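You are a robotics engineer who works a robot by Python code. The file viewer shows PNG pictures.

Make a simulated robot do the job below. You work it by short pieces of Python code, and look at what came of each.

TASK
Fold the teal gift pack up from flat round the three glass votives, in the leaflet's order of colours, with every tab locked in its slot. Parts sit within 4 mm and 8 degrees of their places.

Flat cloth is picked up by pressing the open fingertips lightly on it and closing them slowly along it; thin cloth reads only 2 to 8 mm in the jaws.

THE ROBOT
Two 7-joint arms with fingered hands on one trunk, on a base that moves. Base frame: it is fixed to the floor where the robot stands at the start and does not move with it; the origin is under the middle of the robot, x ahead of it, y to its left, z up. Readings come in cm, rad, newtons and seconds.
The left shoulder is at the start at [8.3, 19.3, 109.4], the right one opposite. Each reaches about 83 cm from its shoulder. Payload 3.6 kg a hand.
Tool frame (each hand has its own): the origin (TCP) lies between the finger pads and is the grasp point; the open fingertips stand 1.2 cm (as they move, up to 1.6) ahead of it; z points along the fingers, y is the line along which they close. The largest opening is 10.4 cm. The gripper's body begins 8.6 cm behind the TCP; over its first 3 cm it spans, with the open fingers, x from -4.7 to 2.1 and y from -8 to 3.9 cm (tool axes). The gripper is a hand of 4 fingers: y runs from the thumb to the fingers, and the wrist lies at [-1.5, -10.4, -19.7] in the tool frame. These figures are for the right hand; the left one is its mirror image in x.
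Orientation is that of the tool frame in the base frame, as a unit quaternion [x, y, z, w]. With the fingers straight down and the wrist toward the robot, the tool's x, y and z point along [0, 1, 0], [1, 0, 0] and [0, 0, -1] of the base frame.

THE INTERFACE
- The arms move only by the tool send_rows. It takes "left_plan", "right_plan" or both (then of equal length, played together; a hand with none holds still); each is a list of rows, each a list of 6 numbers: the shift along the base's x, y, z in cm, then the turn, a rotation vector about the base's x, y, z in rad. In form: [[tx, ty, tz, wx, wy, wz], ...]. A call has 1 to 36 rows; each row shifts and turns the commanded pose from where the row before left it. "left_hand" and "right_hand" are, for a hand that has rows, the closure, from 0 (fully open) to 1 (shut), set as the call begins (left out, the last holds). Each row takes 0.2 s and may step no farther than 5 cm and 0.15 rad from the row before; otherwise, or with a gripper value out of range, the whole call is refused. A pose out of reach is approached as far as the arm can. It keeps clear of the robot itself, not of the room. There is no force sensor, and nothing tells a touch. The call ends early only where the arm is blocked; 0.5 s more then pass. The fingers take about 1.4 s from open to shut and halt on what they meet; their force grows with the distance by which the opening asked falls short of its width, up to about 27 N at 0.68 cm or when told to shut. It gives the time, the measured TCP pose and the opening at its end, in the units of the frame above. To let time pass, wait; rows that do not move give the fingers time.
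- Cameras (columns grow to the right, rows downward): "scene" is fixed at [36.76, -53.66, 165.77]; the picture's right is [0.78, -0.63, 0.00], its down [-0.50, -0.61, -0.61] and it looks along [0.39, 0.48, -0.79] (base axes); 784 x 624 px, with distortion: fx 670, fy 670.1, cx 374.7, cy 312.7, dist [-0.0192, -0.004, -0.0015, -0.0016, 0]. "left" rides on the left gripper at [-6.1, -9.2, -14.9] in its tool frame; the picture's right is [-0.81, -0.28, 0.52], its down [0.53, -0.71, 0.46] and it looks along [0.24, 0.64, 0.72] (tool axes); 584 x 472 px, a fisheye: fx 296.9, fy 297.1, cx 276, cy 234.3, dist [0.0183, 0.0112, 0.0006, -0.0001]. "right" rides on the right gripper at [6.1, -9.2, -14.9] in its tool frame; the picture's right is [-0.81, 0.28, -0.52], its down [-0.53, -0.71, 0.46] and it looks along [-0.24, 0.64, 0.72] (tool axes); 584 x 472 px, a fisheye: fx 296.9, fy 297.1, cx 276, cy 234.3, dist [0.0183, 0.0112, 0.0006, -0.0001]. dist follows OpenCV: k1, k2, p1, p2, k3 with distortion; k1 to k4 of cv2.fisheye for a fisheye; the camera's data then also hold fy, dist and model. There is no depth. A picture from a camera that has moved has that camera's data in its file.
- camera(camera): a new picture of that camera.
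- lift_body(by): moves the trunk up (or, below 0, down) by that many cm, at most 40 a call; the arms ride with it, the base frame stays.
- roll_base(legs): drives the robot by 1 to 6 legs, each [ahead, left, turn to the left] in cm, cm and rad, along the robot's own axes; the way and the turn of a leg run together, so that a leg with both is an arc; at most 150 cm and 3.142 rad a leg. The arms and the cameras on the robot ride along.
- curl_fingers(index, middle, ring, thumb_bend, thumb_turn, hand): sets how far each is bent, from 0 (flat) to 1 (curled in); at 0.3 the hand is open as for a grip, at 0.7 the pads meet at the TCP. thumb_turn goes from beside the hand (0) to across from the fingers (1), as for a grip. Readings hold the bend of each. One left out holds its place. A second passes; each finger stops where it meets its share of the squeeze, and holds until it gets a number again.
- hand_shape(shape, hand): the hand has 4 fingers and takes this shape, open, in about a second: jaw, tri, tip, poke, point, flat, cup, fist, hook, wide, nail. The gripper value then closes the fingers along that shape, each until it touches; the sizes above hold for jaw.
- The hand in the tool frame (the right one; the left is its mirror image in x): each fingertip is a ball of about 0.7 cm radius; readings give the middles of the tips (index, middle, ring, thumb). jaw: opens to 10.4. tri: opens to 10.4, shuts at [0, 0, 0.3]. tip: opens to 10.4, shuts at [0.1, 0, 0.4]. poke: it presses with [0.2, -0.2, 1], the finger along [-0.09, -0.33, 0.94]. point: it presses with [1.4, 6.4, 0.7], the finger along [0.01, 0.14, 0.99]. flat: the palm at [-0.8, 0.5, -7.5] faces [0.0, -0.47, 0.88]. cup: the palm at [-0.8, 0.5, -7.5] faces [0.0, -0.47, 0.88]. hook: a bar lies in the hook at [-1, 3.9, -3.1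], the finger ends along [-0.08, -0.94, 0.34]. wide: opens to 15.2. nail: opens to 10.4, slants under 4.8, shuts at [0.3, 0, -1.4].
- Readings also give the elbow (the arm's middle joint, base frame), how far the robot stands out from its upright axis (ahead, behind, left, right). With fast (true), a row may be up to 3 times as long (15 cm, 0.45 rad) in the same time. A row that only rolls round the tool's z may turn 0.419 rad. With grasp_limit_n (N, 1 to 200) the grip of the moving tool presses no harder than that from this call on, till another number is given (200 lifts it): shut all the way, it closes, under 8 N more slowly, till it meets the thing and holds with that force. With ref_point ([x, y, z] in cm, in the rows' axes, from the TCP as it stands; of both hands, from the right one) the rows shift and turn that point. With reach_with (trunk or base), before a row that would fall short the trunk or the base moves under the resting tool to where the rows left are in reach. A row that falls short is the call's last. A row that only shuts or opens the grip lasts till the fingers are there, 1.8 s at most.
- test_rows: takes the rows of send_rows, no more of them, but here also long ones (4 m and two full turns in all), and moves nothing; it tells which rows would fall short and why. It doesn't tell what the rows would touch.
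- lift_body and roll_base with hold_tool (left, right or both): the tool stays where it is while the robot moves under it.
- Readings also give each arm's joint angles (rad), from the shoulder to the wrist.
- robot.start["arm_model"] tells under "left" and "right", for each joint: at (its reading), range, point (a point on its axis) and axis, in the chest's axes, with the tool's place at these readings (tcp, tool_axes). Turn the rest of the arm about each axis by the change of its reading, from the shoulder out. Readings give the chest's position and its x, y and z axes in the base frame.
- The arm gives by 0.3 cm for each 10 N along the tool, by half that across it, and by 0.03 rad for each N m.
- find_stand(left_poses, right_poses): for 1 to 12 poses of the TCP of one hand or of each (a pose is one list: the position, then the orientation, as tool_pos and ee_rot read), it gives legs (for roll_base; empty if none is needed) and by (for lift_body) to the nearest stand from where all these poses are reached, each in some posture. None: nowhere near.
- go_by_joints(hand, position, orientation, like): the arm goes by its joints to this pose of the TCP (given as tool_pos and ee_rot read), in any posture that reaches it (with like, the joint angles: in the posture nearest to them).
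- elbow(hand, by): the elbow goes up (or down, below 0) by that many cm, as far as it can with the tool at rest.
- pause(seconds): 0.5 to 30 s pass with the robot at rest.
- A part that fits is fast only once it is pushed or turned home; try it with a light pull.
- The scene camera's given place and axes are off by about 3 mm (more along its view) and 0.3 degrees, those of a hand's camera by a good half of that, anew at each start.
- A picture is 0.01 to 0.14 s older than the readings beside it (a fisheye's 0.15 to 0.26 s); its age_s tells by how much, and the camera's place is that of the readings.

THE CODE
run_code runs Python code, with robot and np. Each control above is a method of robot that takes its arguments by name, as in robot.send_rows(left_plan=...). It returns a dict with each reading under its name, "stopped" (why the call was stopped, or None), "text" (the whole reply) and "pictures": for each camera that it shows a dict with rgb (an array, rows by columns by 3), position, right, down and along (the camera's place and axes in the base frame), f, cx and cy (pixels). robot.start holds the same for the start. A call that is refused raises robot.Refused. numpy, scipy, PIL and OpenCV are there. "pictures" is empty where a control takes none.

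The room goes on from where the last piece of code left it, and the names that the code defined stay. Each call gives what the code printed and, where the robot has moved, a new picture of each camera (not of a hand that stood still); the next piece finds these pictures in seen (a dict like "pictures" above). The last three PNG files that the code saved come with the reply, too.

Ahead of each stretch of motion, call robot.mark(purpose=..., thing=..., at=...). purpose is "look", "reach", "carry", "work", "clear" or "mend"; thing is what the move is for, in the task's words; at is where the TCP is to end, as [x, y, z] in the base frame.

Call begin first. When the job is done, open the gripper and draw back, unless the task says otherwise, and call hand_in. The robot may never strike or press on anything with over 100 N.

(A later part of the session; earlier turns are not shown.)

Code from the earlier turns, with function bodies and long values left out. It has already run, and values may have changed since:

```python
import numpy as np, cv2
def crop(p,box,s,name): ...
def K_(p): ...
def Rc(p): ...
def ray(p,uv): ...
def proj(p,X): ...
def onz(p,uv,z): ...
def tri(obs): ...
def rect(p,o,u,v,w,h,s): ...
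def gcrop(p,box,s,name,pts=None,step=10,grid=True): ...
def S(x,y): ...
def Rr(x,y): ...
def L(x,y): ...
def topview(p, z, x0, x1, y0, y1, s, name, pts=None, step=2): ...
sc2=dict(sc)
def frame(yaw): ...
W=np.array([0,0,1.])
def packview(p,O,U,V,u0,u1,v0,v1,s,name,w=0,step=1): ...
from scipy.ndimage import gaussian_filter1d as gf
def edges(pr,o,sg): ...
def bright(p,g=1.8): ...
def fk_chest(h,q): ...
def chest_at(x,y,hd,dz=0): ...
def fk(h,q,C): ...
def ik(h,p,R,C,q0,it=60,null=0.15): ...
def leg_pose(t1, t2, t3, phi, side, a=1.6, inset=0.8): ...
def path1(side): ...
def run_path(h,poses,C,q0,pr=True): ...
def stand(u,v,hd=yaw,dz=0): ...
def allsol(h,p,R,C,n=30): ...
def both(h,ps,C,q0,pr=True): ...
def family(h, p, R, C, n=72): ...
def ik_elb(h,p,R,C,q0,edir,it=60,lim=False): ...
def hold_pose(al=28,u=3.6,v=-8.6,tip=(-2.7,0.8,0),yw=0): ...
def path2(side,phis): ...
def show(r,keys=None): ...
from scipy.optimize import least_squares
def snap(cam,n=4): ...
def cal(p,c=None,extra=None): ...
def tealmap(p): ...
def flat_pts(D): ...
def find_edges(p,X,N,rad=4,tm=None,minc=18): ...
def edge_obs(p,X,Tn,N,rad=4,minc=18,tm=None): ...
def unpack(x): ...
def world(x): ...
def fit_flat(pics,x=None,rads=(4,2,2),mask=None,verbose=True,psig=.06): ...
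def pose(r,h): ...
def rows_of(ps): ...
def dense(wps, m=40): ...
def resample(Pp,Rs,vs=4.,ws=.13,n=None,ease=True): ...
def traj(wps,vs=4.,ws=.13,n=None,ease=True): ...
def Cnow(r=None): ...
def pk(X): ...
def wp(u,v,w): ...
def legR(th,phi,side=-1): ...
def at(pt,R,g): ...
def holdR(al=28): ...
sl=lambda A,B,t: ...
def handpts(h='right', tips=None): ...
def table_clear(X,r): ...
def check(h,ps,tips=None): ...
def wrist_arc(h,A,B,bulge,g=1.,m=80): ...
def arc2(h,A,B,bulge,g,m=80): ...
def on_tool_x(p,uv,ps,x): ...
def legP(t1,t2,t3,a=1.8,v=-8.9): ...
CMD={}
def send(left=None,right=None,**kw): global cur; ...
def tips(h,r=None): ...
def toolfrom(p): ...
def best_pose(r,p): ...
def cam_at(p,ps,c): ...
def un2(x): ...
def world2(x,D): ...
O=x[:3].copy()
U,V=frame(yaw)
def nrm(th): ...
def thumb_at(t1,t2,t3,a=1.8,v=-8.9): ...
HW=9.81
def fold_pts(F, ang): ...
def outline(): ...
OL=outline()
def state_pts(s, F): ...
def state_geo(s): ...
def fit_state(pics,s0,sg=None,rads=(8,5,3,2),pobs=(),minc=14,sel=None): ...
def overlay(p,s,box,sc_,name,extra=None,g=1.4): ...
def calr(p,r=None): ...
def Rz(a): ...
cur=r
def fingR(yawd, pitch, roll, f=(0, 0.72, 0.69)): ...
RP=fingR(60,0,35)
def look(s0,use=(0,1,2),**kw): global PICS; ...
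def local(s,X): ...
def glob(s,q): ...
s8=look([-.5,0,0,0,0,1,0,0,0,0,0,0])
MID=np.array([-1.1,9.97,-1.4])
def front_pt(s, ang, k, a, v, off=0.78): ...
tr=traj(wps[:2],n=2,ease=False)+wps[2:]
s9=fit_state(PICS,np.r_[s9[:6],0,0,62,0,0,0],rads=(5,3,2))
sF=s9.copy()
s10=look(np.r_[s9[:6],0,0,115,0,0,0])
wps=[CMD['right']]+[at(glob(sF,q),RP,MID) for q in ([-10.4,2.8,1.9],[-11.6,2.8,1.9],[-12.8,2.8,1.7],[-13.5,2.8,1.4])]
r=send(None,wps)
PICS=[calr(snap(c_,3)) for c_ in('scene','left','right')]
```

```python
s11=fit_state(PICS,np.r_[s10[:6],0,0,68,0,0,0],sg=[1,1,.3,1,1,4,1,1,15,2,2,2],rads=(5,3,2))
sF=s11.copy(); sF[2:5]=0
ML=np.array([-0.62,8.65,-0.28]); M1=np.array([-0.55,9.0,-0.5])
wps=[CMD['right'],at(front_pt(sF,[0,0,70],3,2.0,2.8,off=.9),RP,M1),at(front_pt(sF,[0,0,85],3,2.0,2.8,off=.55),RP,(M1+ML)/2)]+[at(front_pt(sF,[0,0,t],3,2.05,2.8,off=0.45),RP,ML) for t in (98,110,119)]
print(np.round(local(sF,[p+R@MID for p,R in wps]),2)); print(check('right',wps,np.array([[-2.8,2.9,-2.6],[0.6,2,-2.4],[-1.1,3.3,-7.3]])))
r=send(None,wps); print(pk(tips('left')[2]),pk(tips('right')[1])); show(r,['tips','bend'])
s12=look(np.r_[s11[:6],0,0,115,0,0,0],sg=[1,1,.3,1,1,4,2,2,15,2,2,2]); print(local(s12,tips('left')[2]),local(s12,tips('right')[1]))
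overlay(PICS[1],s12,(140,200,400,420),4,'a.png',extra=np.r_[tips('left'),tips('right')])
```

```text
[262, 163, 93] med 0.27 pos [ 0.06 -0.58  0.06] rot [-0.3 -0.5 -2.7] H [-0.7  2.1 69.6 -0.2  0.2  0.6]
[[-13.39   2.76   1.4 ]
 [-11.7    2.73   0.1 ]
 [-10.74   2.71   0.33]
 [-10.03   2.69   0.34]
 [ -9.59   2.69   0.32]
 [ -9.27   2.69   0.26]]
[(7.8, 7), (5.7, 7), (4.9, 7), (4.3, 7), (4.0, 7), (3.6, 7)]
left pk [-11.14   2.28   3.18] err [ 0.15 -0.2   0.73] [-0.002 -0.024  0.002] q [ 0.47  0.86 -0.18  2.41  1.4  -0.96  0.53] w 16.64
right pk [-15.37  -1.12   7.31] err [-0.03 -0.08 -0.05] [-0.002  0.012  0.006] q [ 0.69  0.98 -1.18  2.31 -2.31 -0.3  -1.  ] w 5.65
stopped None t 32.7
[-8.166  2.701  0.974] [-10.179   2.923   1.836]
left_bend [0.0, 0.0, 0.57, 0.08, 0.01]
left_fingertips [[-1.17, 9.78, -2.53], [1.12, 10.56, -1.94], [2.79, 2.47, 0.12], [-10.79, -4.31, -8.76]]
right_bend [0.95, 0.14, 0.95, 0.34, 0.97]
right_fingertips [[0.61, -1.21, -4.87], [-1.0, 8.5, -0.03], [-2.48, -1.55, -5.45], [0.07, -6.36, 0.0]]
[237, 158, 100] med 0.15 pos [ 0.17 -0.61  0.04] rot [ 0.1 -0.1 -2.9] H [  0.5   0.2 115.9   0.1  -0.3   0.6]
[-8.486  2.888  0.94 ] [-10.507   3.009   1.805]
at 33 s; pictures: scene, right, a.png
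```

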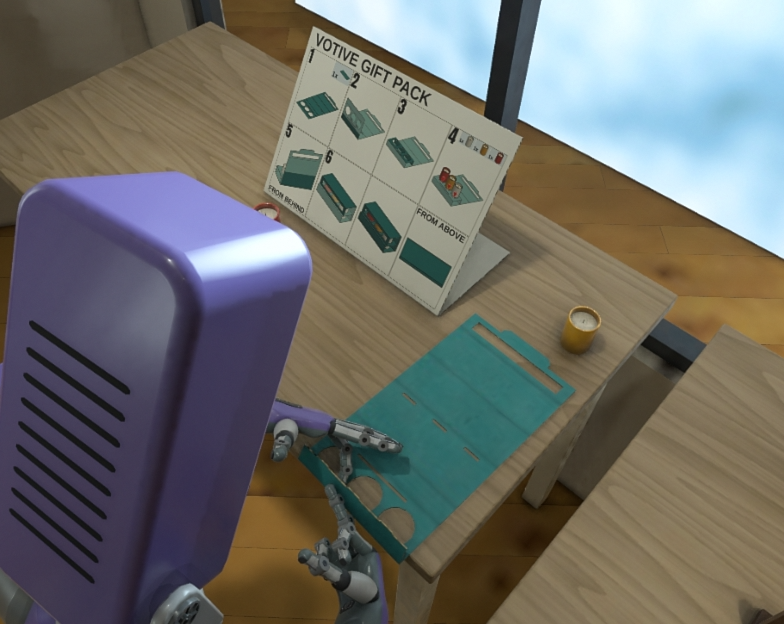

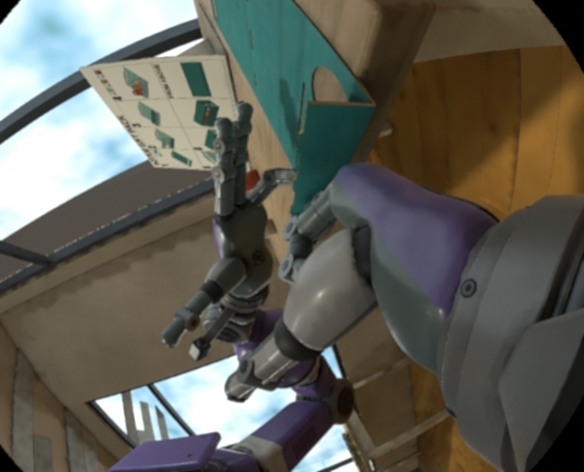

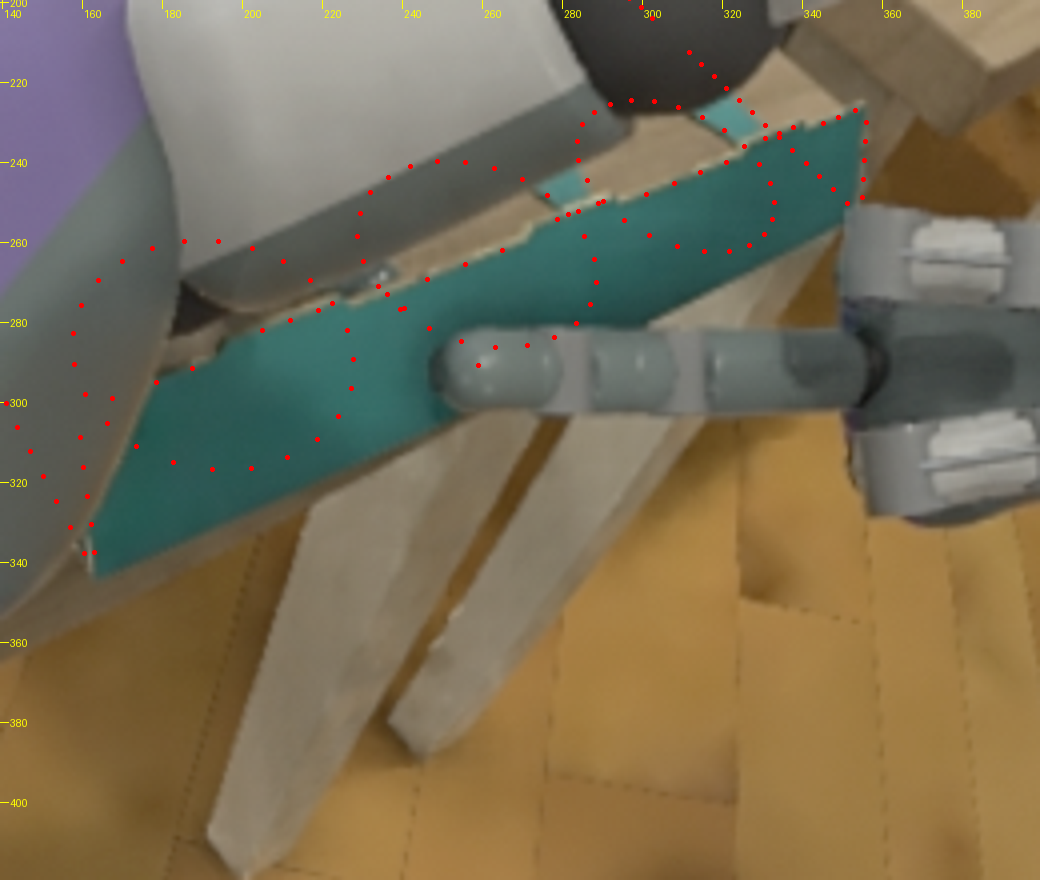

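```python
sF=s12.copy(); sF[2:5]=0
p0,R_=CMD['right']; ul=glob(sF,[1,0,0])-glob(sF,[0,0,0])
r=send(None,[CMD['right'],(p0+0.35*ul-0.03*W,R_),(p0+0.65*ul-0.12*W,R_)])
s13=look(np.r_[s12[:6],0,0,125,0,0,0],sg=[1,1,.3,1,1,4,2,2,15,2,2,2]); print(local(s13,tips('left')[2]),local(s13,tips('right')[1]))
```

```text
left pk [-10.99   2.6    3.28] err [0.3  0.13 0.83] [-0.    -0.027  0.006] q [ 0.47  0.86 -0.17  2.41  1.4  -0.95  0.53] w 16.64
right pk [-14.82  -1.08   7.31] err [-0.13 -0.01  0.07] [-0.001  0.016  0.009] q [ 0.72  0.98 -1.19  2.3  -2.31 -0.31 -0.97] w 5.65
stopped None t 33.6
[232, 144, 101] med 0.23 pos [ 0.34 -0.64  0.14] rot [-0.3 -0.1 -2.6] H [ -1.3   2.2 121.5   0.1  -0.1   3.6]
[-8.444  3.202  0.946] [-10.331   3.046   1.814]
at 34 s; pictures: scene, right
```

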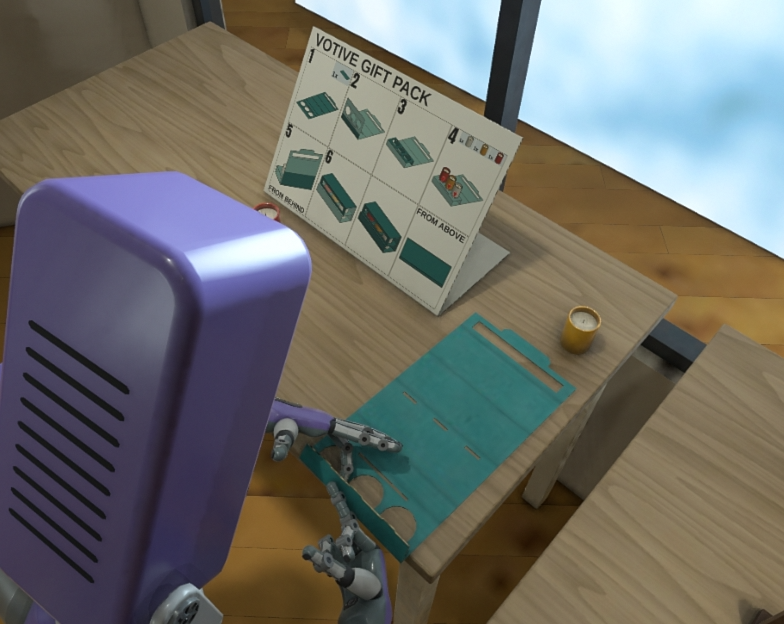

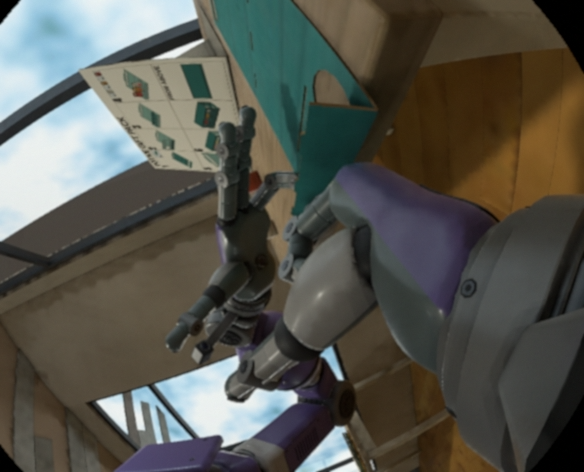

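```python
im=rect(cal(sc2),O-12*U+30*V-0.15*W,U,-V,6,48,40).astype(float).sum(2)
for v in (20,14,12,-11,-12.5):
    pr=gf(im[int((30-v)*40)-15:int((30-v)*40)+15].mean(0),2); print(v,round((np.argmax(np.diff(pr))+1)/40-12,2),end='; ')
sF=s13.copy(); sF[2:5]=0; sF[0]-=0.1
RH0=holdR(26); RING=np.array([2.8,2.4,0.0])
land=glob(sF,[-1.55,8.9,0]); lu,lv,_=pk(land); print(lu,lv,'H3 at v=7.5',pk(glob(sF,[-10.48,7.5,0])))
l0=CMD['left']; t0=pk(l0[0]+l0[1]@RING)
tl=[l0]*3+traj([l0,at(wp(t0[0]+.3,t0[1],1.3),l0[1],RING),at(wp(-5.5,5.0,2.3),Rz(-18)@holdR(35),RING),at(wp(lu-.2,lv-.1,1.8),Rz(-2)@holdR(27),RING),at(wp(lu,lv,1.0),RH0,RING)],n=9)[1:]
tl+=[at(wp(lu,lv,.55),RH0,RING),at(wp(lu-.25,lv,.5),RH0,RING),at(wp(lu-.5,lv,.42),RH0,RING)]
r0=CMD['right']; m0=pk(r0[0]+r0[1]@MID)
tr=traj([r0,at(wp(m0[0]-1.2,m0[1],m0[2]+.5),RP,MID),at(wp(-13,m0[1]+.3,0.5),RP,MID),at(wp(-13.5,5.5,-0.5),RP,MID),at(wp(-12.7,7.3,-1.4),RP,MID)],n=9)
tr+=[tr[-1]]*(len(tl)-len(tr))
tx=robot.test_rows(left_plan=rows_of(tl),right_plan=rows_of(tr))['text']; print(tx[:200])
print(robot.test_rows(right_plan=rows_of([r0,tr[-1],at(wp(-9.5,7.5,-1.2),RP,MID),at(wp(-6,7.5,4),RP,MID),at(wp(-1.5,7.5,6),RP,MID)]))['text'][:200])
if tx.startswith('every'):
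    robot.mark(purpose='reach',thing='teal gift pack: deck crease',at=list(tr[-1][0]))
    r=send(tl,tr); print(pk(tips('left')),pk(tips('right')[1])); show(r,['tips','bend'])
    s14=look(np.r_[sF[0]-.4,sF[1:6],0,0,84,0,0,0],sg=[1,1,.3,1,1,4,2,2,15,2,2,2]); print(local(s14,tips('left')[2]),local(s14,tips('right')[1]))
```

```text
20 -9.07; 14 -9.02; 12 -9.02; -11 -9.07; -12.5 -9.02; -0.8978927153893302 8.318344213081671 H3 at v=7.5 [-9.883  7.331  0.   ]
every row is in reach
left fingertips at the last pose, as now bent (base frame): [[69.9, -15.3, 87.2], [70.6, -14.8, 84.9], [62.7, -17.0, 82.4], [55.7, -15.7, 98.6]]
right fingertips at the last pose
every row is in reach
right fingertips at the last pose, as now bent (base frame): [[57.1, -26.6, 93.3], [61.5, -17.4, 89.8], [54.7, -26.2, 91.4], [52.8, -25.2, 98.8]]
left pk [-3.58  7.06  3.31] err [ 0.22 -0.04  0.37] [ 0.001 -0.017 -0.001] q [ 0.3   0.73  0.02  2.31  1.3  -0.75  0.7 ] w 16.64
right pk [-18.82   3.54   5.55] err [ 0.14 -0.18 -0.16] [ 0.001 -0.003  0.001] q [ 0.54  0.79 -1.16  2.27 -2.32 -0.23 -1.2 ] w 5.65
stopped None t 37.1
[[ 6.166  8.812  5.634]
 [ 6.985  9.283  3.33 ]
 [-1.203  8.313  0.738]
 [-8.114 10.216 16.77 ]] [-12.649   7.273  -0.267]
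left_bend [0.0, 0.0, 0.58, 0.08, 0.01]
left_fingertips [[-1.17, 9.78, -2.53], [1.12, 10.56, -1.94], [2.9, 2.33, 0.01], [-10.79, -4.31, -8.76]]
right_bend [0.95, 0.1, 0.95, 0.34, 0.97]
right_fingertips [[0.61, -1.21, -4.87], [-0.5, 9.24, -0.53], [-2.48, -1.55, -5.45], [0.07, -6.36, 0.0]]
[253, 145, 61] med 0.19 pos [-0.33 -0.5  -0.03] rot [ 0.2 -0.2 -2.6] H [ 1.5 -2.9 97.  -0.2  0.1  0.8]
[-1.269  8.764  0.743] [-12.659   7.199  -0.222]
at 37 s; pictures: scene, right, left
```

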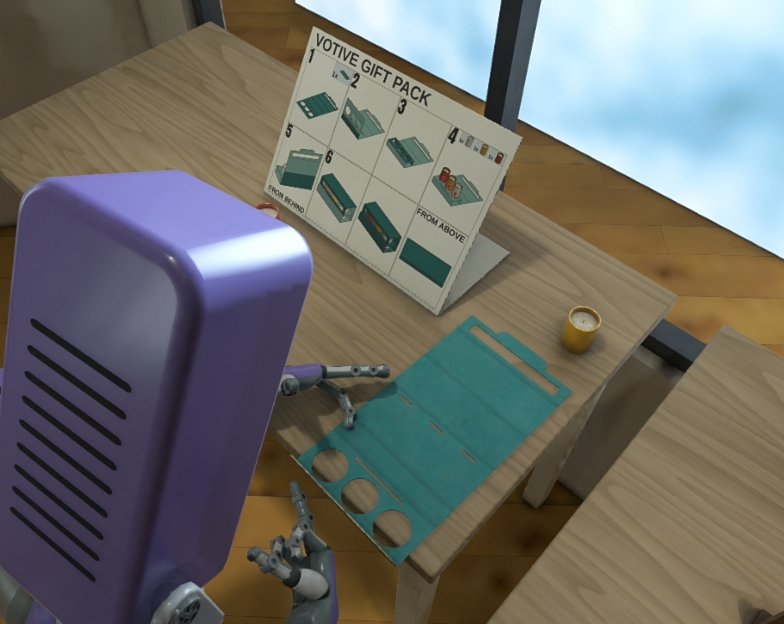

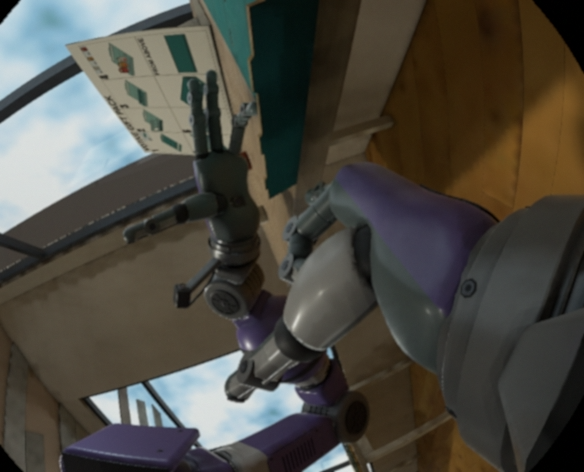

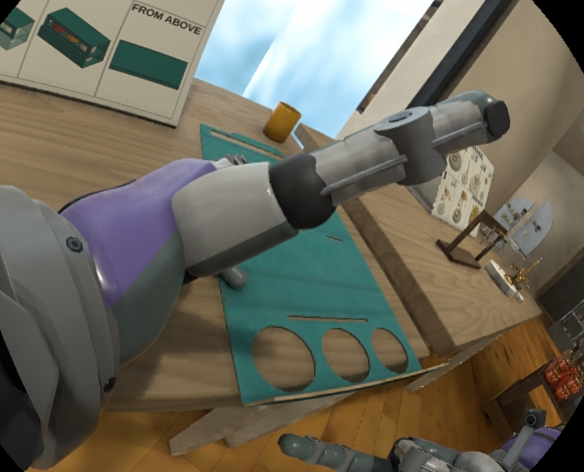

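```python
def tipline(s,hs,k=8):
    out=[]
    for h in hs:
        s_=s.copy(); s_[6:8]=0; s_[k]=h; out.append(state_pts(s_,np.array([[-13.43,-9.55],[-13.43,9.55]])))
    return np.concatenate(out)
gcrop(bright(PICS[1],1.4),(220,340,460,430),6,'a.png',pts=tipline(s14,[60,70,80,90]),step=20)
gcrop(bright(PICS[0],1.4),(280,440,420,575),8,'b.png',pts=tipline(s14,[60,70,80,90]),step=20)
gcrop(bright(PICS[2],1.8),(220,0,350,220),5,'c.png',pts=tipline(s14,[60,70,80,90]),step=20)
print(proj(PICS[1],tipline(s14,[60,90])))
```

```text
[[451.456 378.978]
 [278.766 428.701]
 [447.815 363.323]
 [275.324 398.2  ]]
at 37 s; pictures: a.png, b.png, c.png
```

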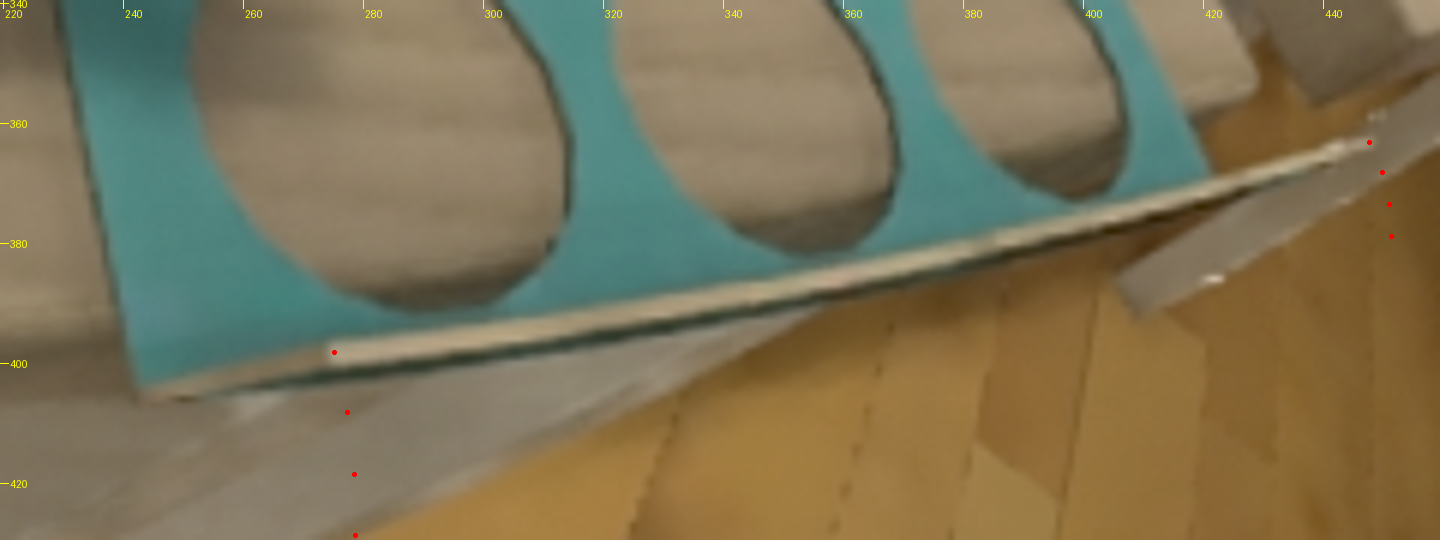

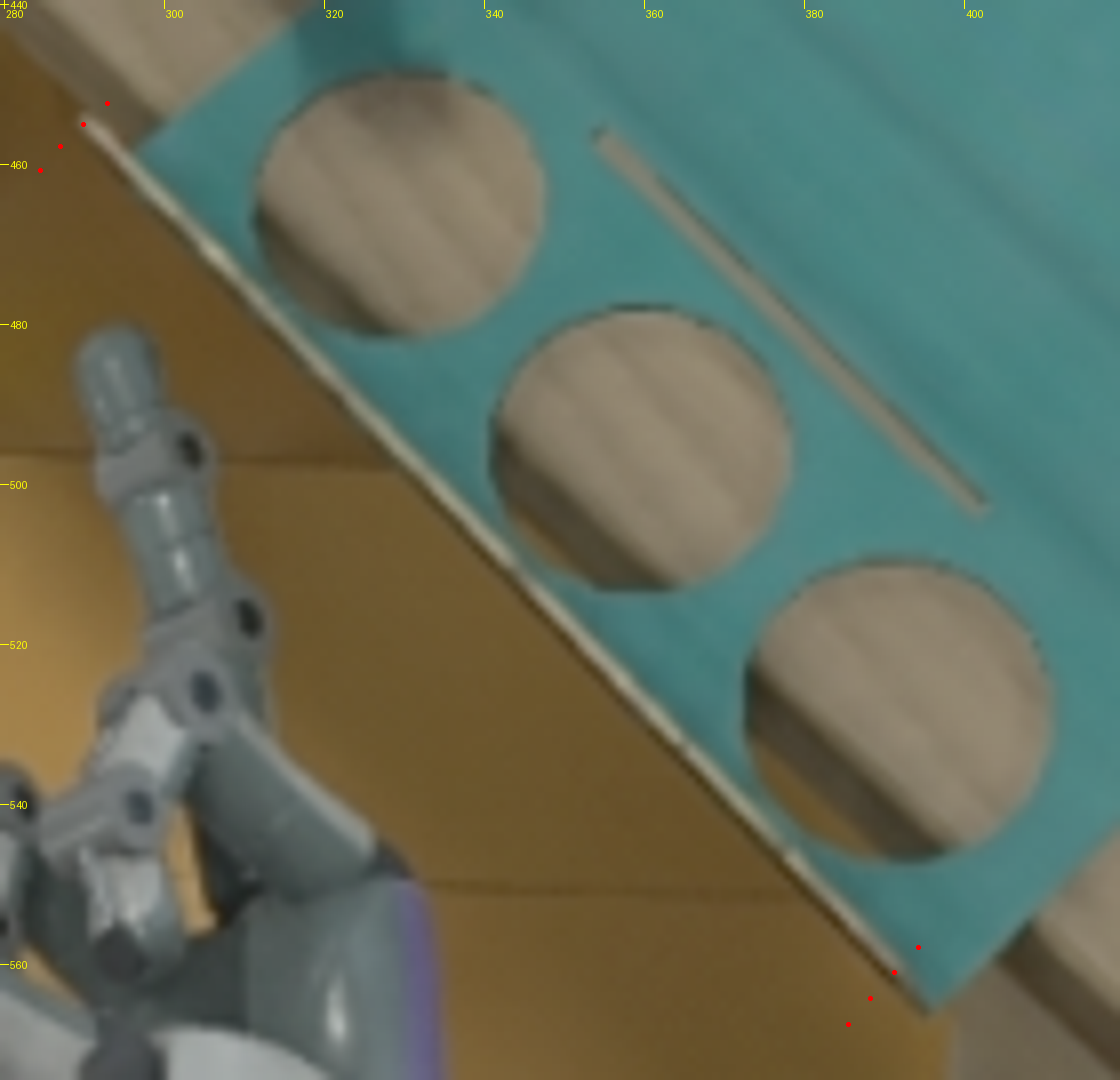

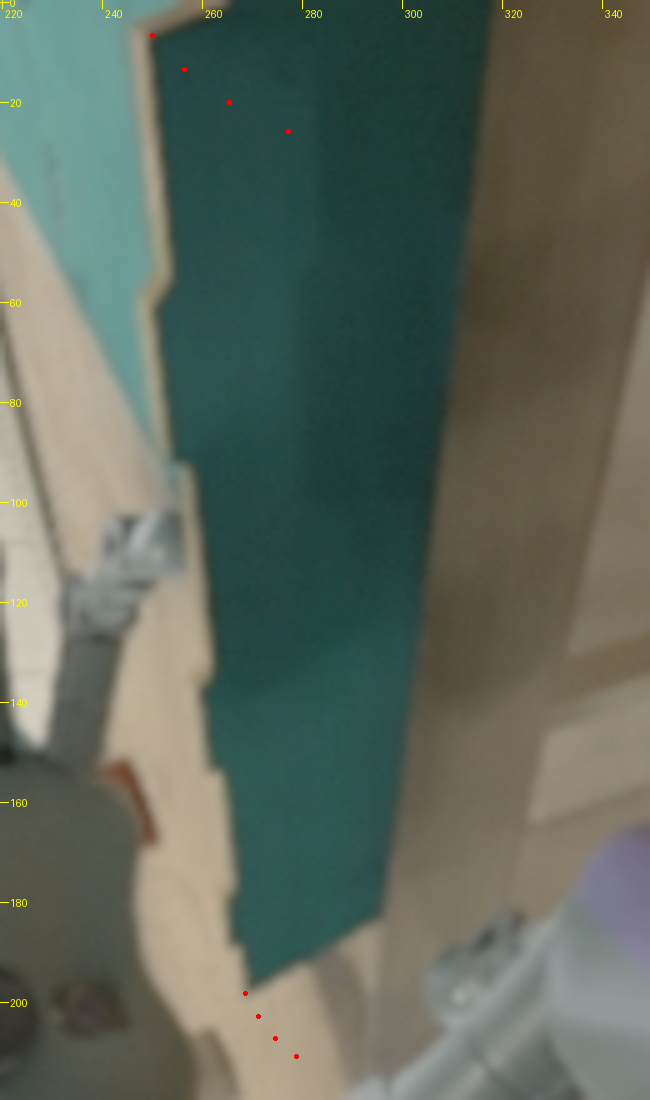

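```python
sF=s14.copy(); sF[2:5]=0; M1=np.array([-0.55,9.24,-0.53])
def deck_pt(ang,a,v,off): return front_pt(sF,ang,2,a,v,off)
wps=[CMD['right'],at(glob(sF,[-11.9,7.6,-1.3]),RP,M1),at(glob(sF,[-10.15,7.8,-1.3]),RP,M1),at(deck_pt([0,3],6.9,7.8,.8),RP,M1),at(deck_pt([0,12],6.85,7.9,.75),RP,M1)]
wps+=[at(deck_pt([0,t],a,8,o),RP,M1) for t,a,o in ((24,6.7,.7),(37,6.6,.65),(50,6.5,.6),(63,6.5,.55),(76,6.5,.5),(86,6.5,.5))]
print(np.round(pk([p+R@M1 for p,R in wps]),2)); print(check('right',wps,np.array([[-2.8,2.9,-2.6],[0.6,2,-2.4],[-1.1,3.3,-7.3],M1])))
robot.mark(purpose='work',thing='teal gift pack: crease the deck',at=list(wps[-1][0]))
r=send(None,wps); print(pk(tips('left')[2]),pk(tips('right')[1])); show(r,['tips','bend'])
s15=look(np.r_[s14[:6],0,83,85,0,0,0],sg=[1,1,.3,2,2,4,4,15,8,2,2,2]); print(local(s15,tips('left')[2]),local(s15,tips('right')[1]))
overlay(PICS[1],s15,(180,200,480,420),4,'a.png',extra=np.r_[tips('left'),tips('right')])
```

```text
[[-12.84   7.46  -0.16]
 [-11.87   7.64  -1.3 ]
 [-10.12   7.76  -1.3 ]
 [-10.11   7.76  -0.51]
 [-10.03   7.85   0.62]
 [ -9.57   7.93   2.02]
 [ -8.83   7.9    3.38]
 [ -7.81   7.85   4.52]
 [ -6.61   7.8    5.47]
 [ -5.23   7.73   6.12]
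 [ -4.13   7.68   6.38]]
[(3.1, 11), (2.2, 11), (0.4, 11), (0.4, 11), (0.6, 11), (1.5, 11), (2.7, 11), (3.9, 11), (4.4, 10), (4.6, 10), (4.5, 6)]
left pk [-3.75  6.88  3.48] err [ 0.05 -0.21  0.54] [ 0.001 -0.017 -0.001] q [ 0.29  0.73  0.02  2.31  1.3  -0.75  0.7 ] w 16.64
right pk [-10.13   3.61  12.41] err [ 0.12 -0.33  0.17] [0.    0.004 0.005] q [ 0.66  0.7  -0.89  2.33 -2.13  0.09 -1.12] w 5.65
stopped None t 39.7
[-0.825  7.843  0.894] [-4.375  7.363  6.499]
left_bend [0.0, 0.0, 0.53, 0.08, 0.01]
left_fingertips [[-1.17, 9.78, -2.53], [1.12, 10.56, -1.94], [2.79, 2.88, 0.29], [-10.79, -4.31, -8.76]]
right_bend [0.95, 0.1, 0.95, 0.34, 0.97]
right_fingertips [[0.61, -1.21, -4.87], [-0.79, 9.01, -0.56], [-2.48, -1.55, -5.45], [0.07, -6.36, 0.0]]
[187, 80, 57] med 0.16 pos [ 0.3  -0.74  0.04] rot [ 0.1  0.4 -3.3] H [ 1.6 79.7 77.2  0.8 -0.2 -0.1]
[-1.626  8.5    0.825] [-5.185  7.826  6.404]
at 40 s; pictures: scene, right, a.png
```

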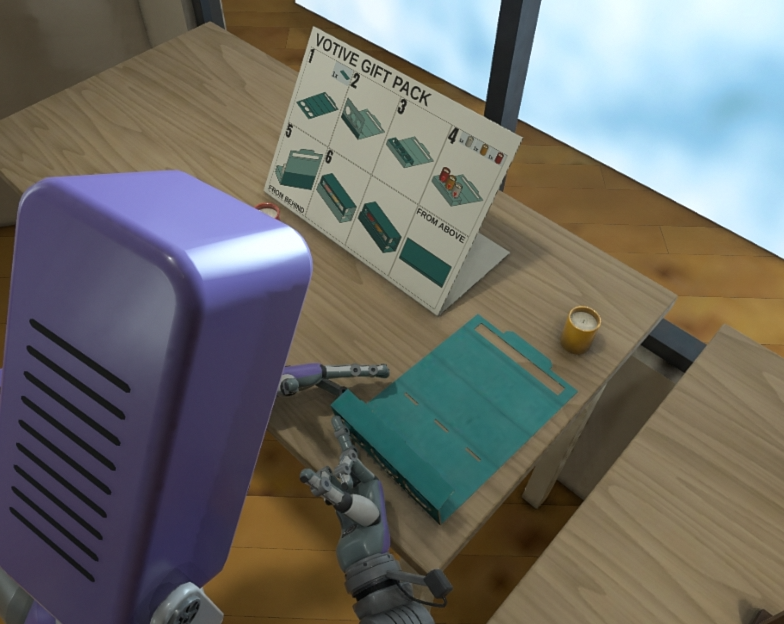

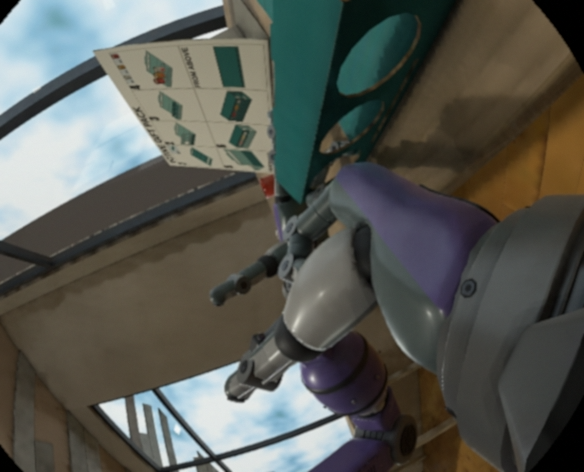

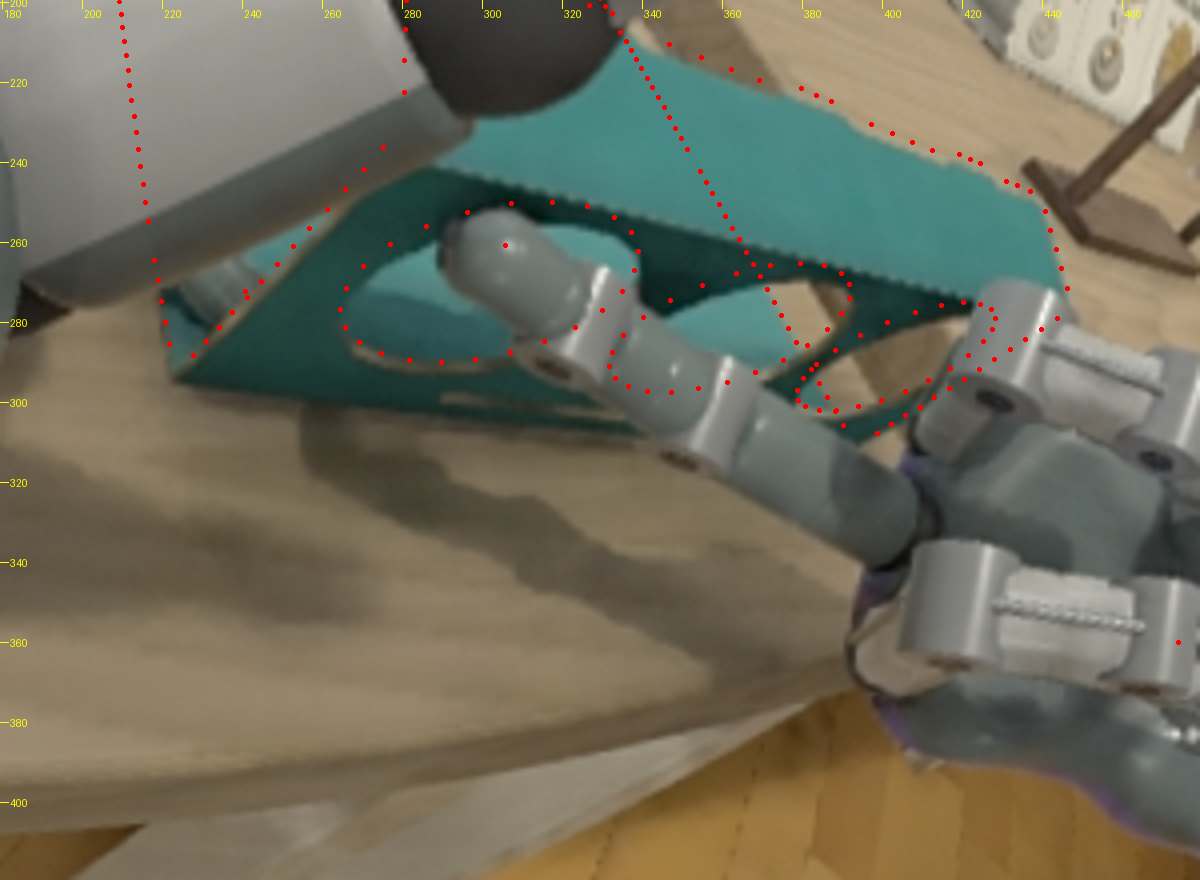

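```python
def face_n(s,F):
    a=state_pts(s,F); b=state_pts(s,F+[.01,0]); c_=state_pts(s,F+[0,.01]); n=np.cross(b-a,c_-a); return n/np.linalg.norm(n,axis=1,keepdims=True)
def fit_state(pics,s0,sg=None,rads=(8,5,3,2),pobs=(),minc=14,sel=None,quiet=False):
    # the hinges lie in the card's mid plane, 0.1 under the top of the flat blank
    s0=np.array(s0,float); s=s0.copy(); sg=np.array([1,1,.7,4,6,4,15,15,15,6,6,6.]) if sg is None else np.array(sg,float)
    tms=[tealmap(p) for p in pics]
    for rad in rads:
        X,Tn,N=state_geo(s); n=face_n(s,OL[:,:2])
        offs=[0.1*n*np.sign(np.sum(n*(p['position']-X),1))[:,None]-0.1*W for p in pics]
        obs=[list(edge_obs(p,X+o,Tn,N,rad,minc,tm)) for p,tm,o in zip(pics,tms,offs)]
        for p,o in zip(pics,obs):
            d=p['position']-X; d/=np.linalg.norm(d,axis=1,keepdims=True); o[0]=o[0]&(np.abs(np.sum(d*n,1))>.1)&~hidden(s,p,X)
            if sel is not None: o[0]=o[0]&sel
        def res(s):
            X=state_pts(s,OL[:,:2]); r_=[np.sum((proj(p,(X+f)[o[0]])-o[1][o[0]])*o[2][o[0]],1)/.7 for p,o,f in zip(pics,obs,offs)]
            r_+=[(proj(p,state_pts(s,np.array([f],float))-.1*W)[0]-uv)/.5 for p,f,uv in pobs]
            return np.r_[np.concatenate(r_),(s-s0)/sg]
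        sol=least_squares(res,s,loss='cauchy' if rad<8 else 'soft_l1',x_scale=sg); s=sol.x
    if not quiet: print([int(o[0].sum()) for o in obs],'med',round(float(np.median(np.abs(sol.fun[:-12])))*.7,2),'pos',s[:3].round(2),'rot',s[3:6].round(1),'H',s[6:].round(1))
    return s
PAN=[(-13.43,-10.48),(-10.48,-3.21),(-3.21,0),(0,8.18),(8.18,15.24),(15.24,22.43),(22.43,26.15)]
def hidden(s,p,X):
    hid=np.zeros(len(X),bool); c_=p['position']
    for a,b in PAN:
        Q=state_pts(s,np.array([[a+1e-4,0],[b-1e-4,0],[a+1e-4,1]])); e1=(Q[1]-Q[0])/(b-a); e2=Q[2]-Q[0]; n=np.cross(e1,e2)
        d=X-c_; t=((Q[0]-c_)@n)/(d@n+1e-12); Y=c_+d*t[:,None]-Q[0]; uu=Y@e1+a; vv=Y@e2
        m=(t>0)&((1-t)*np.linalg.norm(d,axis=1)>.3)&(uu>a)&(uu<b)&(np.abs(vv)<HW+.1)
        for k in(-1,0,1): m&=np.hypot(uu+7.36,vv-6.02*k)>2.35
        m&=~((uu>23.45)&(uu<25.1)&(np.abs(vv)<8.1))
        hid|=m
    return hid
s15=fit_state(PICS,s15,sg=[1,1,.3,2,2,4,4,15,8,2,2,2],rads=(4,3,2))
sF=s15.copy(); sF[2:5]=0; M1=np.array([-0.8,9.0,-0.56])
wps=[CMD['right']]+[at(deck_pt([1,t],6.55,8,.55),RP,M1) for t in (88,96,103,108)]
print(np.round(pk([p+R@M1 for p,R in wps]),2))
r=send(None,wps); print(pk(tips('left')[2]),pk(tips('right')[1])); show(r,['tips','bend'])
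s16=look(np.r_[s15[:6],1,106,82,0,0,0],sg=[1,1,.3,2,2,4,4,15,8,2,2,2]); print(local(s16,tips('left')[2]),local(s16,tips('right')[1]))
overlay(PICS[0],s16,(310,340,520,540),5,'a.png',extra=np.r_[tips('left'),tips('right')])
```

```text
[186, 85, 59] med 0.16 pos [ 0.32 -0.75  0.04] rot [ 0.1  0.4 -3.3] H [ 4.1 77.4 80.7  0.9 -0.5 -0. ]
[[-4.47  7.66  6.35]
 [-3.09  7.46  6.53]
 [-2.17  7.41  6.55]
 [-1.37  7.36  6.47]
 [-0.81  7.33  6.36]]
left pk [-3.75  6.88  3.47] err [ 0.05 -0.21  0.53] [ 0.001 -0.017 -0.001] q [ 0.29  0.73  0.02  2.31  1.3  -0.75  0.7 ] w 16.65
right pk [-6.54  3.51 12.37] err [ 0.05 -0.1   0.12] [0.001 0.002 0.002] q [ 0.83  0.72 -0.96  2.24 -2.05  0.03 -1.09] w 5.65
stopped None t 40.9
[-0.825  7.843  0.884] [-0.585  7.272  6.541]
left_bend [0.0, 0.0, 0.53, 0.08, 0.01]
left_fingertips [[-1.17, 9.78, -2.53], [1.12, 10.56, -1.94], [2.79, 2.88, 0.29], [-10.79, -4.31, -8.76]]
right_bend [0.95, 0.11, 0.95, 0.34, 0.97]
right_fingertips [[0.61, -1.21, -4.87], [-0.63, 9.11, -0.5], [-2.48, -1.55, -5.45], [0.07, -6.36, 0.0]]
[183, 105, 93] med 0.12 pos [ 0.32 -0.77  0.06] rot [ 0.  -0.5 -3.3] H [  2.2 111.4  79.9   0.3  -0.3   0.4]
[-1.634  8.531  0.834] [-1.31   7.978  6.488]
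at 41 s; pictures: scene, right, a.png
```

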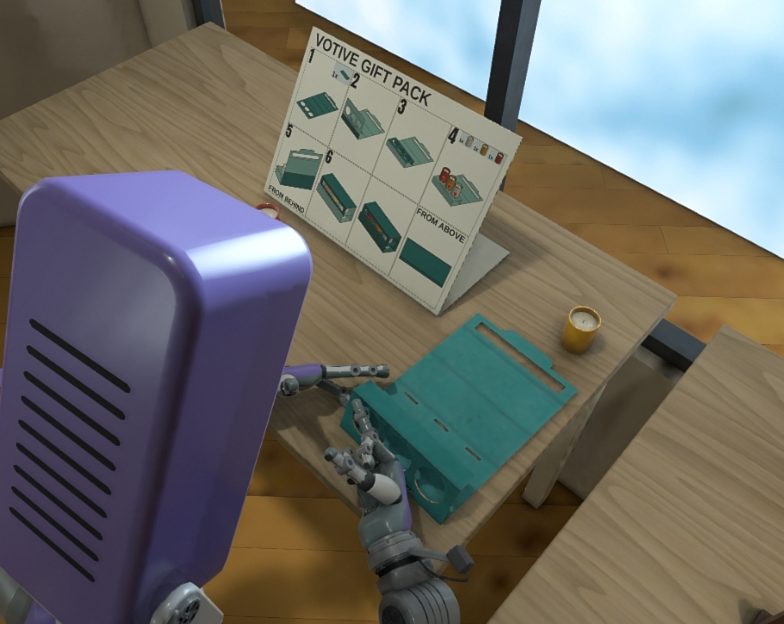

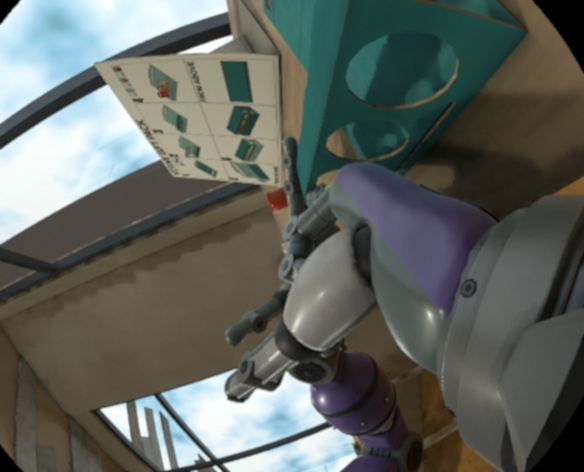

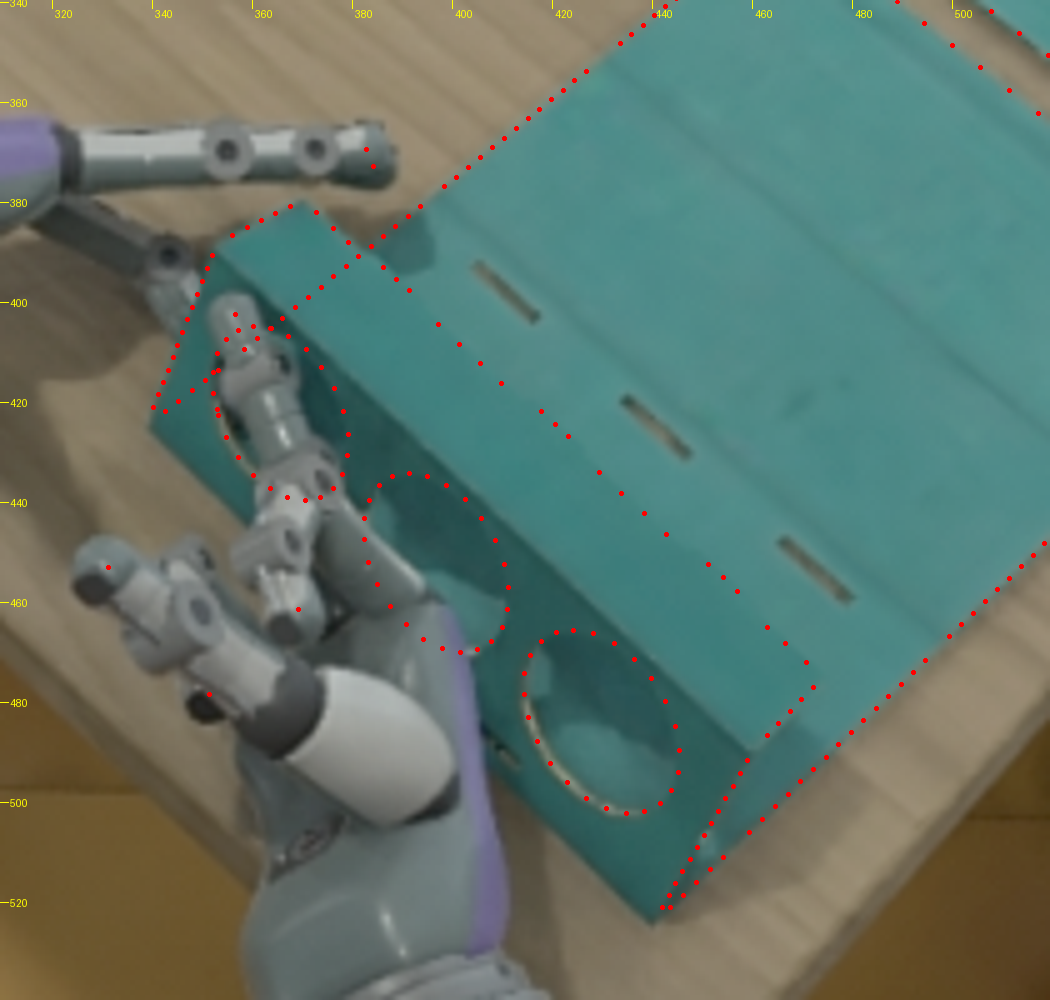

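```python
sF=s16.copy(); sF[2:5]=0
tr=[CMD['right']]+[at(deck_pt([1,t],a,v,o),RP,M1) for t,a,v,o in ((100,6.5,8,.7),(88,6.5,8,.8),(77,6.4,8.1,.9),(71,6.1,8.5,1.1))]
land=glob(sF,[3.1,8.9,0]); lu,lv,_=pk(land); l0=CMD['left']; RING=np.array([2.8,2.7,0.15]); t0=pk(l0[0]+l0[1]@RING); print(t0,lu,lv)
RH1=Rz(-3)@RH0
tl=[l0]*4+traj([l0,at(wp(t0[0]+.15,t0[1],1.4),RH0,RING),at(wp((t0[0]+lu)/2,lv,1.7),RH0,RING),at(wp(lu,lv,1.2),RH1,RING),at(wp(lu,lv,.4),RH1,RING)],n=7)[1:]
tr+=[tr[-1]]*(len(tl)-len(tr))
robot.mark(purpose='reach',thing='teal gift pack: front wall crease',at=list(tl[-1][0]))
r=send(tl,tr); print(pk(tips('left')[2]),pk(tips('right')[1])); show(r,['tips','bend'])
s17=look(np.r_[s16[:6],2,75,80,0,0,0],sg=[1,1,.3,2,2,4,4,15,8,2,2,2]); print(local(s17,tips('left')[2]),local(s17,tips('right')[1]))
```

```text
[-1.098  8.184  0.354] 3.9298031983798465 7.939513106685536
left pk [1.39 7.07 3.56] err [0.22 0.08 0.58] [ 0.001 -0.013  0.002] q [ 0.54  0.72 -0.09  2.12  1.4  -0.81  0.63] w 16.65
right pk [-10.92   4.24  11.11] err [ 0.18 -0.11 -0.23] [-0.001 -0.001  0.003] q [ 0.64  0.68 -0.92  2.31 -2.14  0.06 -1.16] w 5.65
stopped None t 43.3
[3.977 8.019 0.849] [-4.791  7.897  5.263]
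left_bend [0.0, 0.0, 0.55, 0.07, 0.01]
left_fingertips [[-1.17, 9.78, -2.53], [1.12, 10.56, -1.94], [2.94, 2.5, 0.23], [-10.79, -4.31, -8.76]]
right_bend [0.95, 0.1, 0.95, 0.34, 0.97]
right_fingertips [[0.61, -1.21, -4.87], [-0.5, 9.19, -0.6], [-2.48, -1.55, -5.45], [0.07, -6.36, 0.0]]
[155, 103, 50] med 0.19 pos [ 0.32 -0.67 -0.03] rot [-0.1  0.2 -3.6] H [ 1.1 73.8 79.6  0.6  0.8 -0. ]
[3.108 8.893 0.911] [-5.655  8.22   5.286]
at 43 s; pictures: scene, right, left
```

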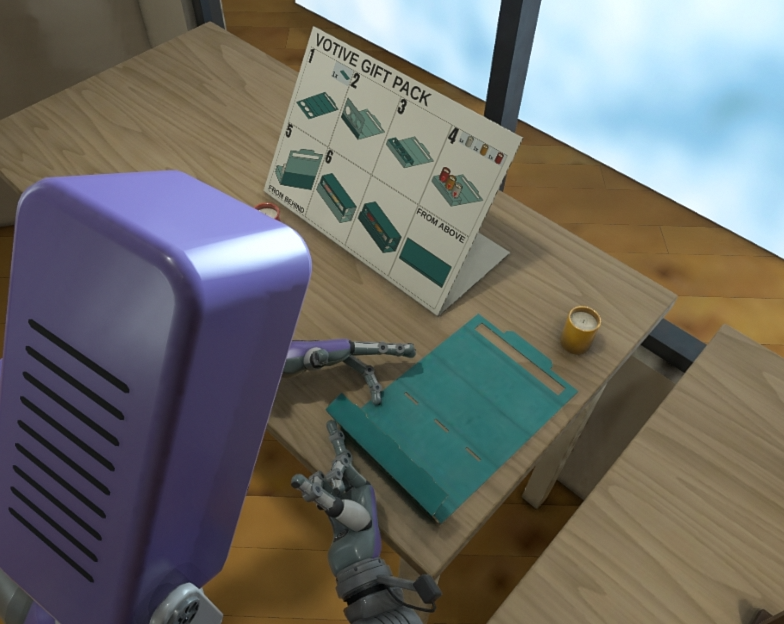

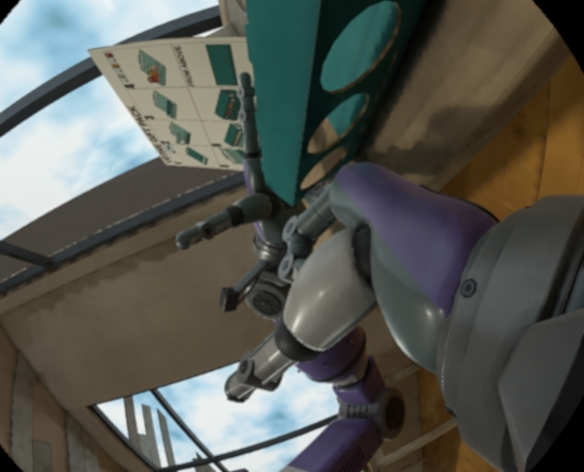

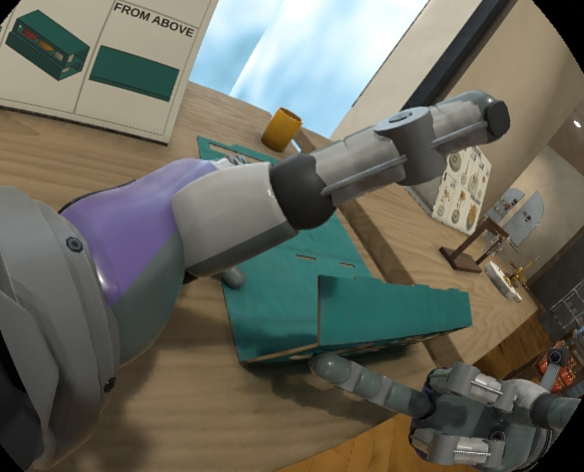

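```python
KN=np.array([[0.65,2.9,-7.3],[-1.1,3.3,-7.3],[-2.8,2.9,-7.0]]); FL=[(4.4,4.0),(4.8,4.1),(4.4,3.7)]
def hand_spheres(h,tp):
    tp=np.array(tp,float).copy()
    if h=='left': tp[:,0]*=-1
    S_=[tuple(a) for a in handpts('right')]+[(3.5,-11,-17,1.2)]
    for i in range(3):
        k=KN[i];t=tp[i];l1,l2=FL[i]; d=t-k; Ld=np.linalg.norm(d); e=d/Ld
        if Ld>=l1+l2: pip=k+e*l1
        else:
            a=(l1*l1-l2*l2+Ld*Ld)/(2*Ld); n=np.array([0,e[2],-e[1]]); n/=np.linalg.norm(n); pip=k+e*a+n*np.sqrt(max(l1*l1-a*a,0))
        S_+=[(*(k+(pip-k)*f),.85) for f in np.linspace(0,1,6)]+[(*(pip+(t-pip)*f),.75) for f in np.linspace(.2,1,5)]
    b=np.array([0.3,-3,-10.]); S_+=[(*(b+(tp[3]-b)*f),np.interp(f,[0,.4,.55,.8,1],[1.7,1.6,1.1,1.1,.8])) for f in np.linspace(0,1,12)]
    S_=np.array(S_)
    if h=='left': S_[:,0]*=-1
    return S_
def sph_world(ps,S_): return ps[0]+S_[:,:3]@ps[1].T,S_[:,3]
def hh(psl,Sl,psr,Sr):
    a,ra=sph_world(psl,Sl);b,rb=sph_world(psr,Sr); d=np.linalg.norm(a[:,None]-b[None],axis=2)-ra[:,None]-rb[None]; i=np.unravel_index(d.argmin(),d.shape); return round(float(d.min()),1),int(i[0]),int(i[1])
def card_clear(s,ps,S_,skip=()):
    X,rr=sph_world(ps,S_); out=np.full(len(X),99.)
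    for a,b in PAN+[(26.15,27.5)]:
        Q=state_pts(s,np.array([[a+1e-4,0],[b-1e-4,0],[a+1e-4,1]]))-.1*W; e1=(Q[1]-Q[0])/(b-a); e2=Q[2]-Q[0]; n=np.cross(e1,e2); Y=X-Q[0]; hw=HW if a<26 else 4.5
        d=np.sqrt(np.maximum(np.maximum(-(Y@e1),Y@e1-(b-a)),0)**2+np.maximum(np.abs(Y@e2)-hw,0)**2+(Y@n)**2)-.1-rr; out=np.minimum(out,d)
    out[list(skip)]=99
    return round(float(out.min()),1),int(out.argmin())
sF=s17.copy(); sF[2:5]=0; M1=np.array([-0.6,9.1,-0.55])
Sl=hand_spheres('left',cur['left_fingertips']); Sr=hand_spheres('right',cur['right_fingertips'])
plan=[(0,74,0,.8),(8,80,-2,.65),(18,87,-6,.55),(30,91,-11,.5),(42,93,-16,.5),(54,94,-21,.5),(64,95,-25,.5),(72,96,-27,.5),(80,97,-28,.5)]
wps=[]
for t1,t2,pi_,o in plan:
    ps_=at(deck_pt([t1,t2],5.9,8.5,o),fingR(58,pi_,35),M1); wps.append(ps_); s_=sF.copy(); s_[6:9]=t1,t2,80
    print(t1,pk(ps_[0]+ps_[1]@M1).round(1),hh(CMD['left'],Sl,ps_,Sr),card_clear(s_,ps_,Sr,skip=range(28,31)),card_clear(s_,CMD['left'],Sl,skip=range(39,42)))
print(robot.test_rows(right_plan=rows_of([CMD['right']]+wps))['text'][:150])
```

```text
0 [-4.7  8.2  5.4] (5.9, 5, 30) (1.0, 27) (0.5, 38)
8 [-3.2  8.1  6.3] (4.7, 5, 30) (0.9, 27) (0.5, 38)
18 [-1.2  7.9  6.8] (3.7, 5, 30) (0.7, 27) (0.5, 38)
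30 [0.7 7.8 6.8] (2.7, 7, 30) (0.7, 27) (0.5, 38)
42 [2.3 7.7 6.6] (2.1, 7, 30) (0.7, 27) (0.5, 38)
54 [3.7 7.6 6.1] (2.0, 7, 30) (0.7, 27) (0.5, 38)
64 [4.8 7.6 5.4] (2.3, 7, 30) (0.8, 27) (0.5, 38)
72 [5.5 7.5 4.7] (2.6, 14, 30) (0.7, 27) (0.5, 38)
80 [6.1 7.5 3.9] (2.2, 38, 30) (0.6, 27) (0.5, 38)
every row is in reach
right fingertips at the last pose, as now bent (base frame): [[66.0, -22.8, 94.3], [70.5, -16.8, 85.9], [63.3, -23.1, 93.0], [62
at 43 s; pictures: scene
```

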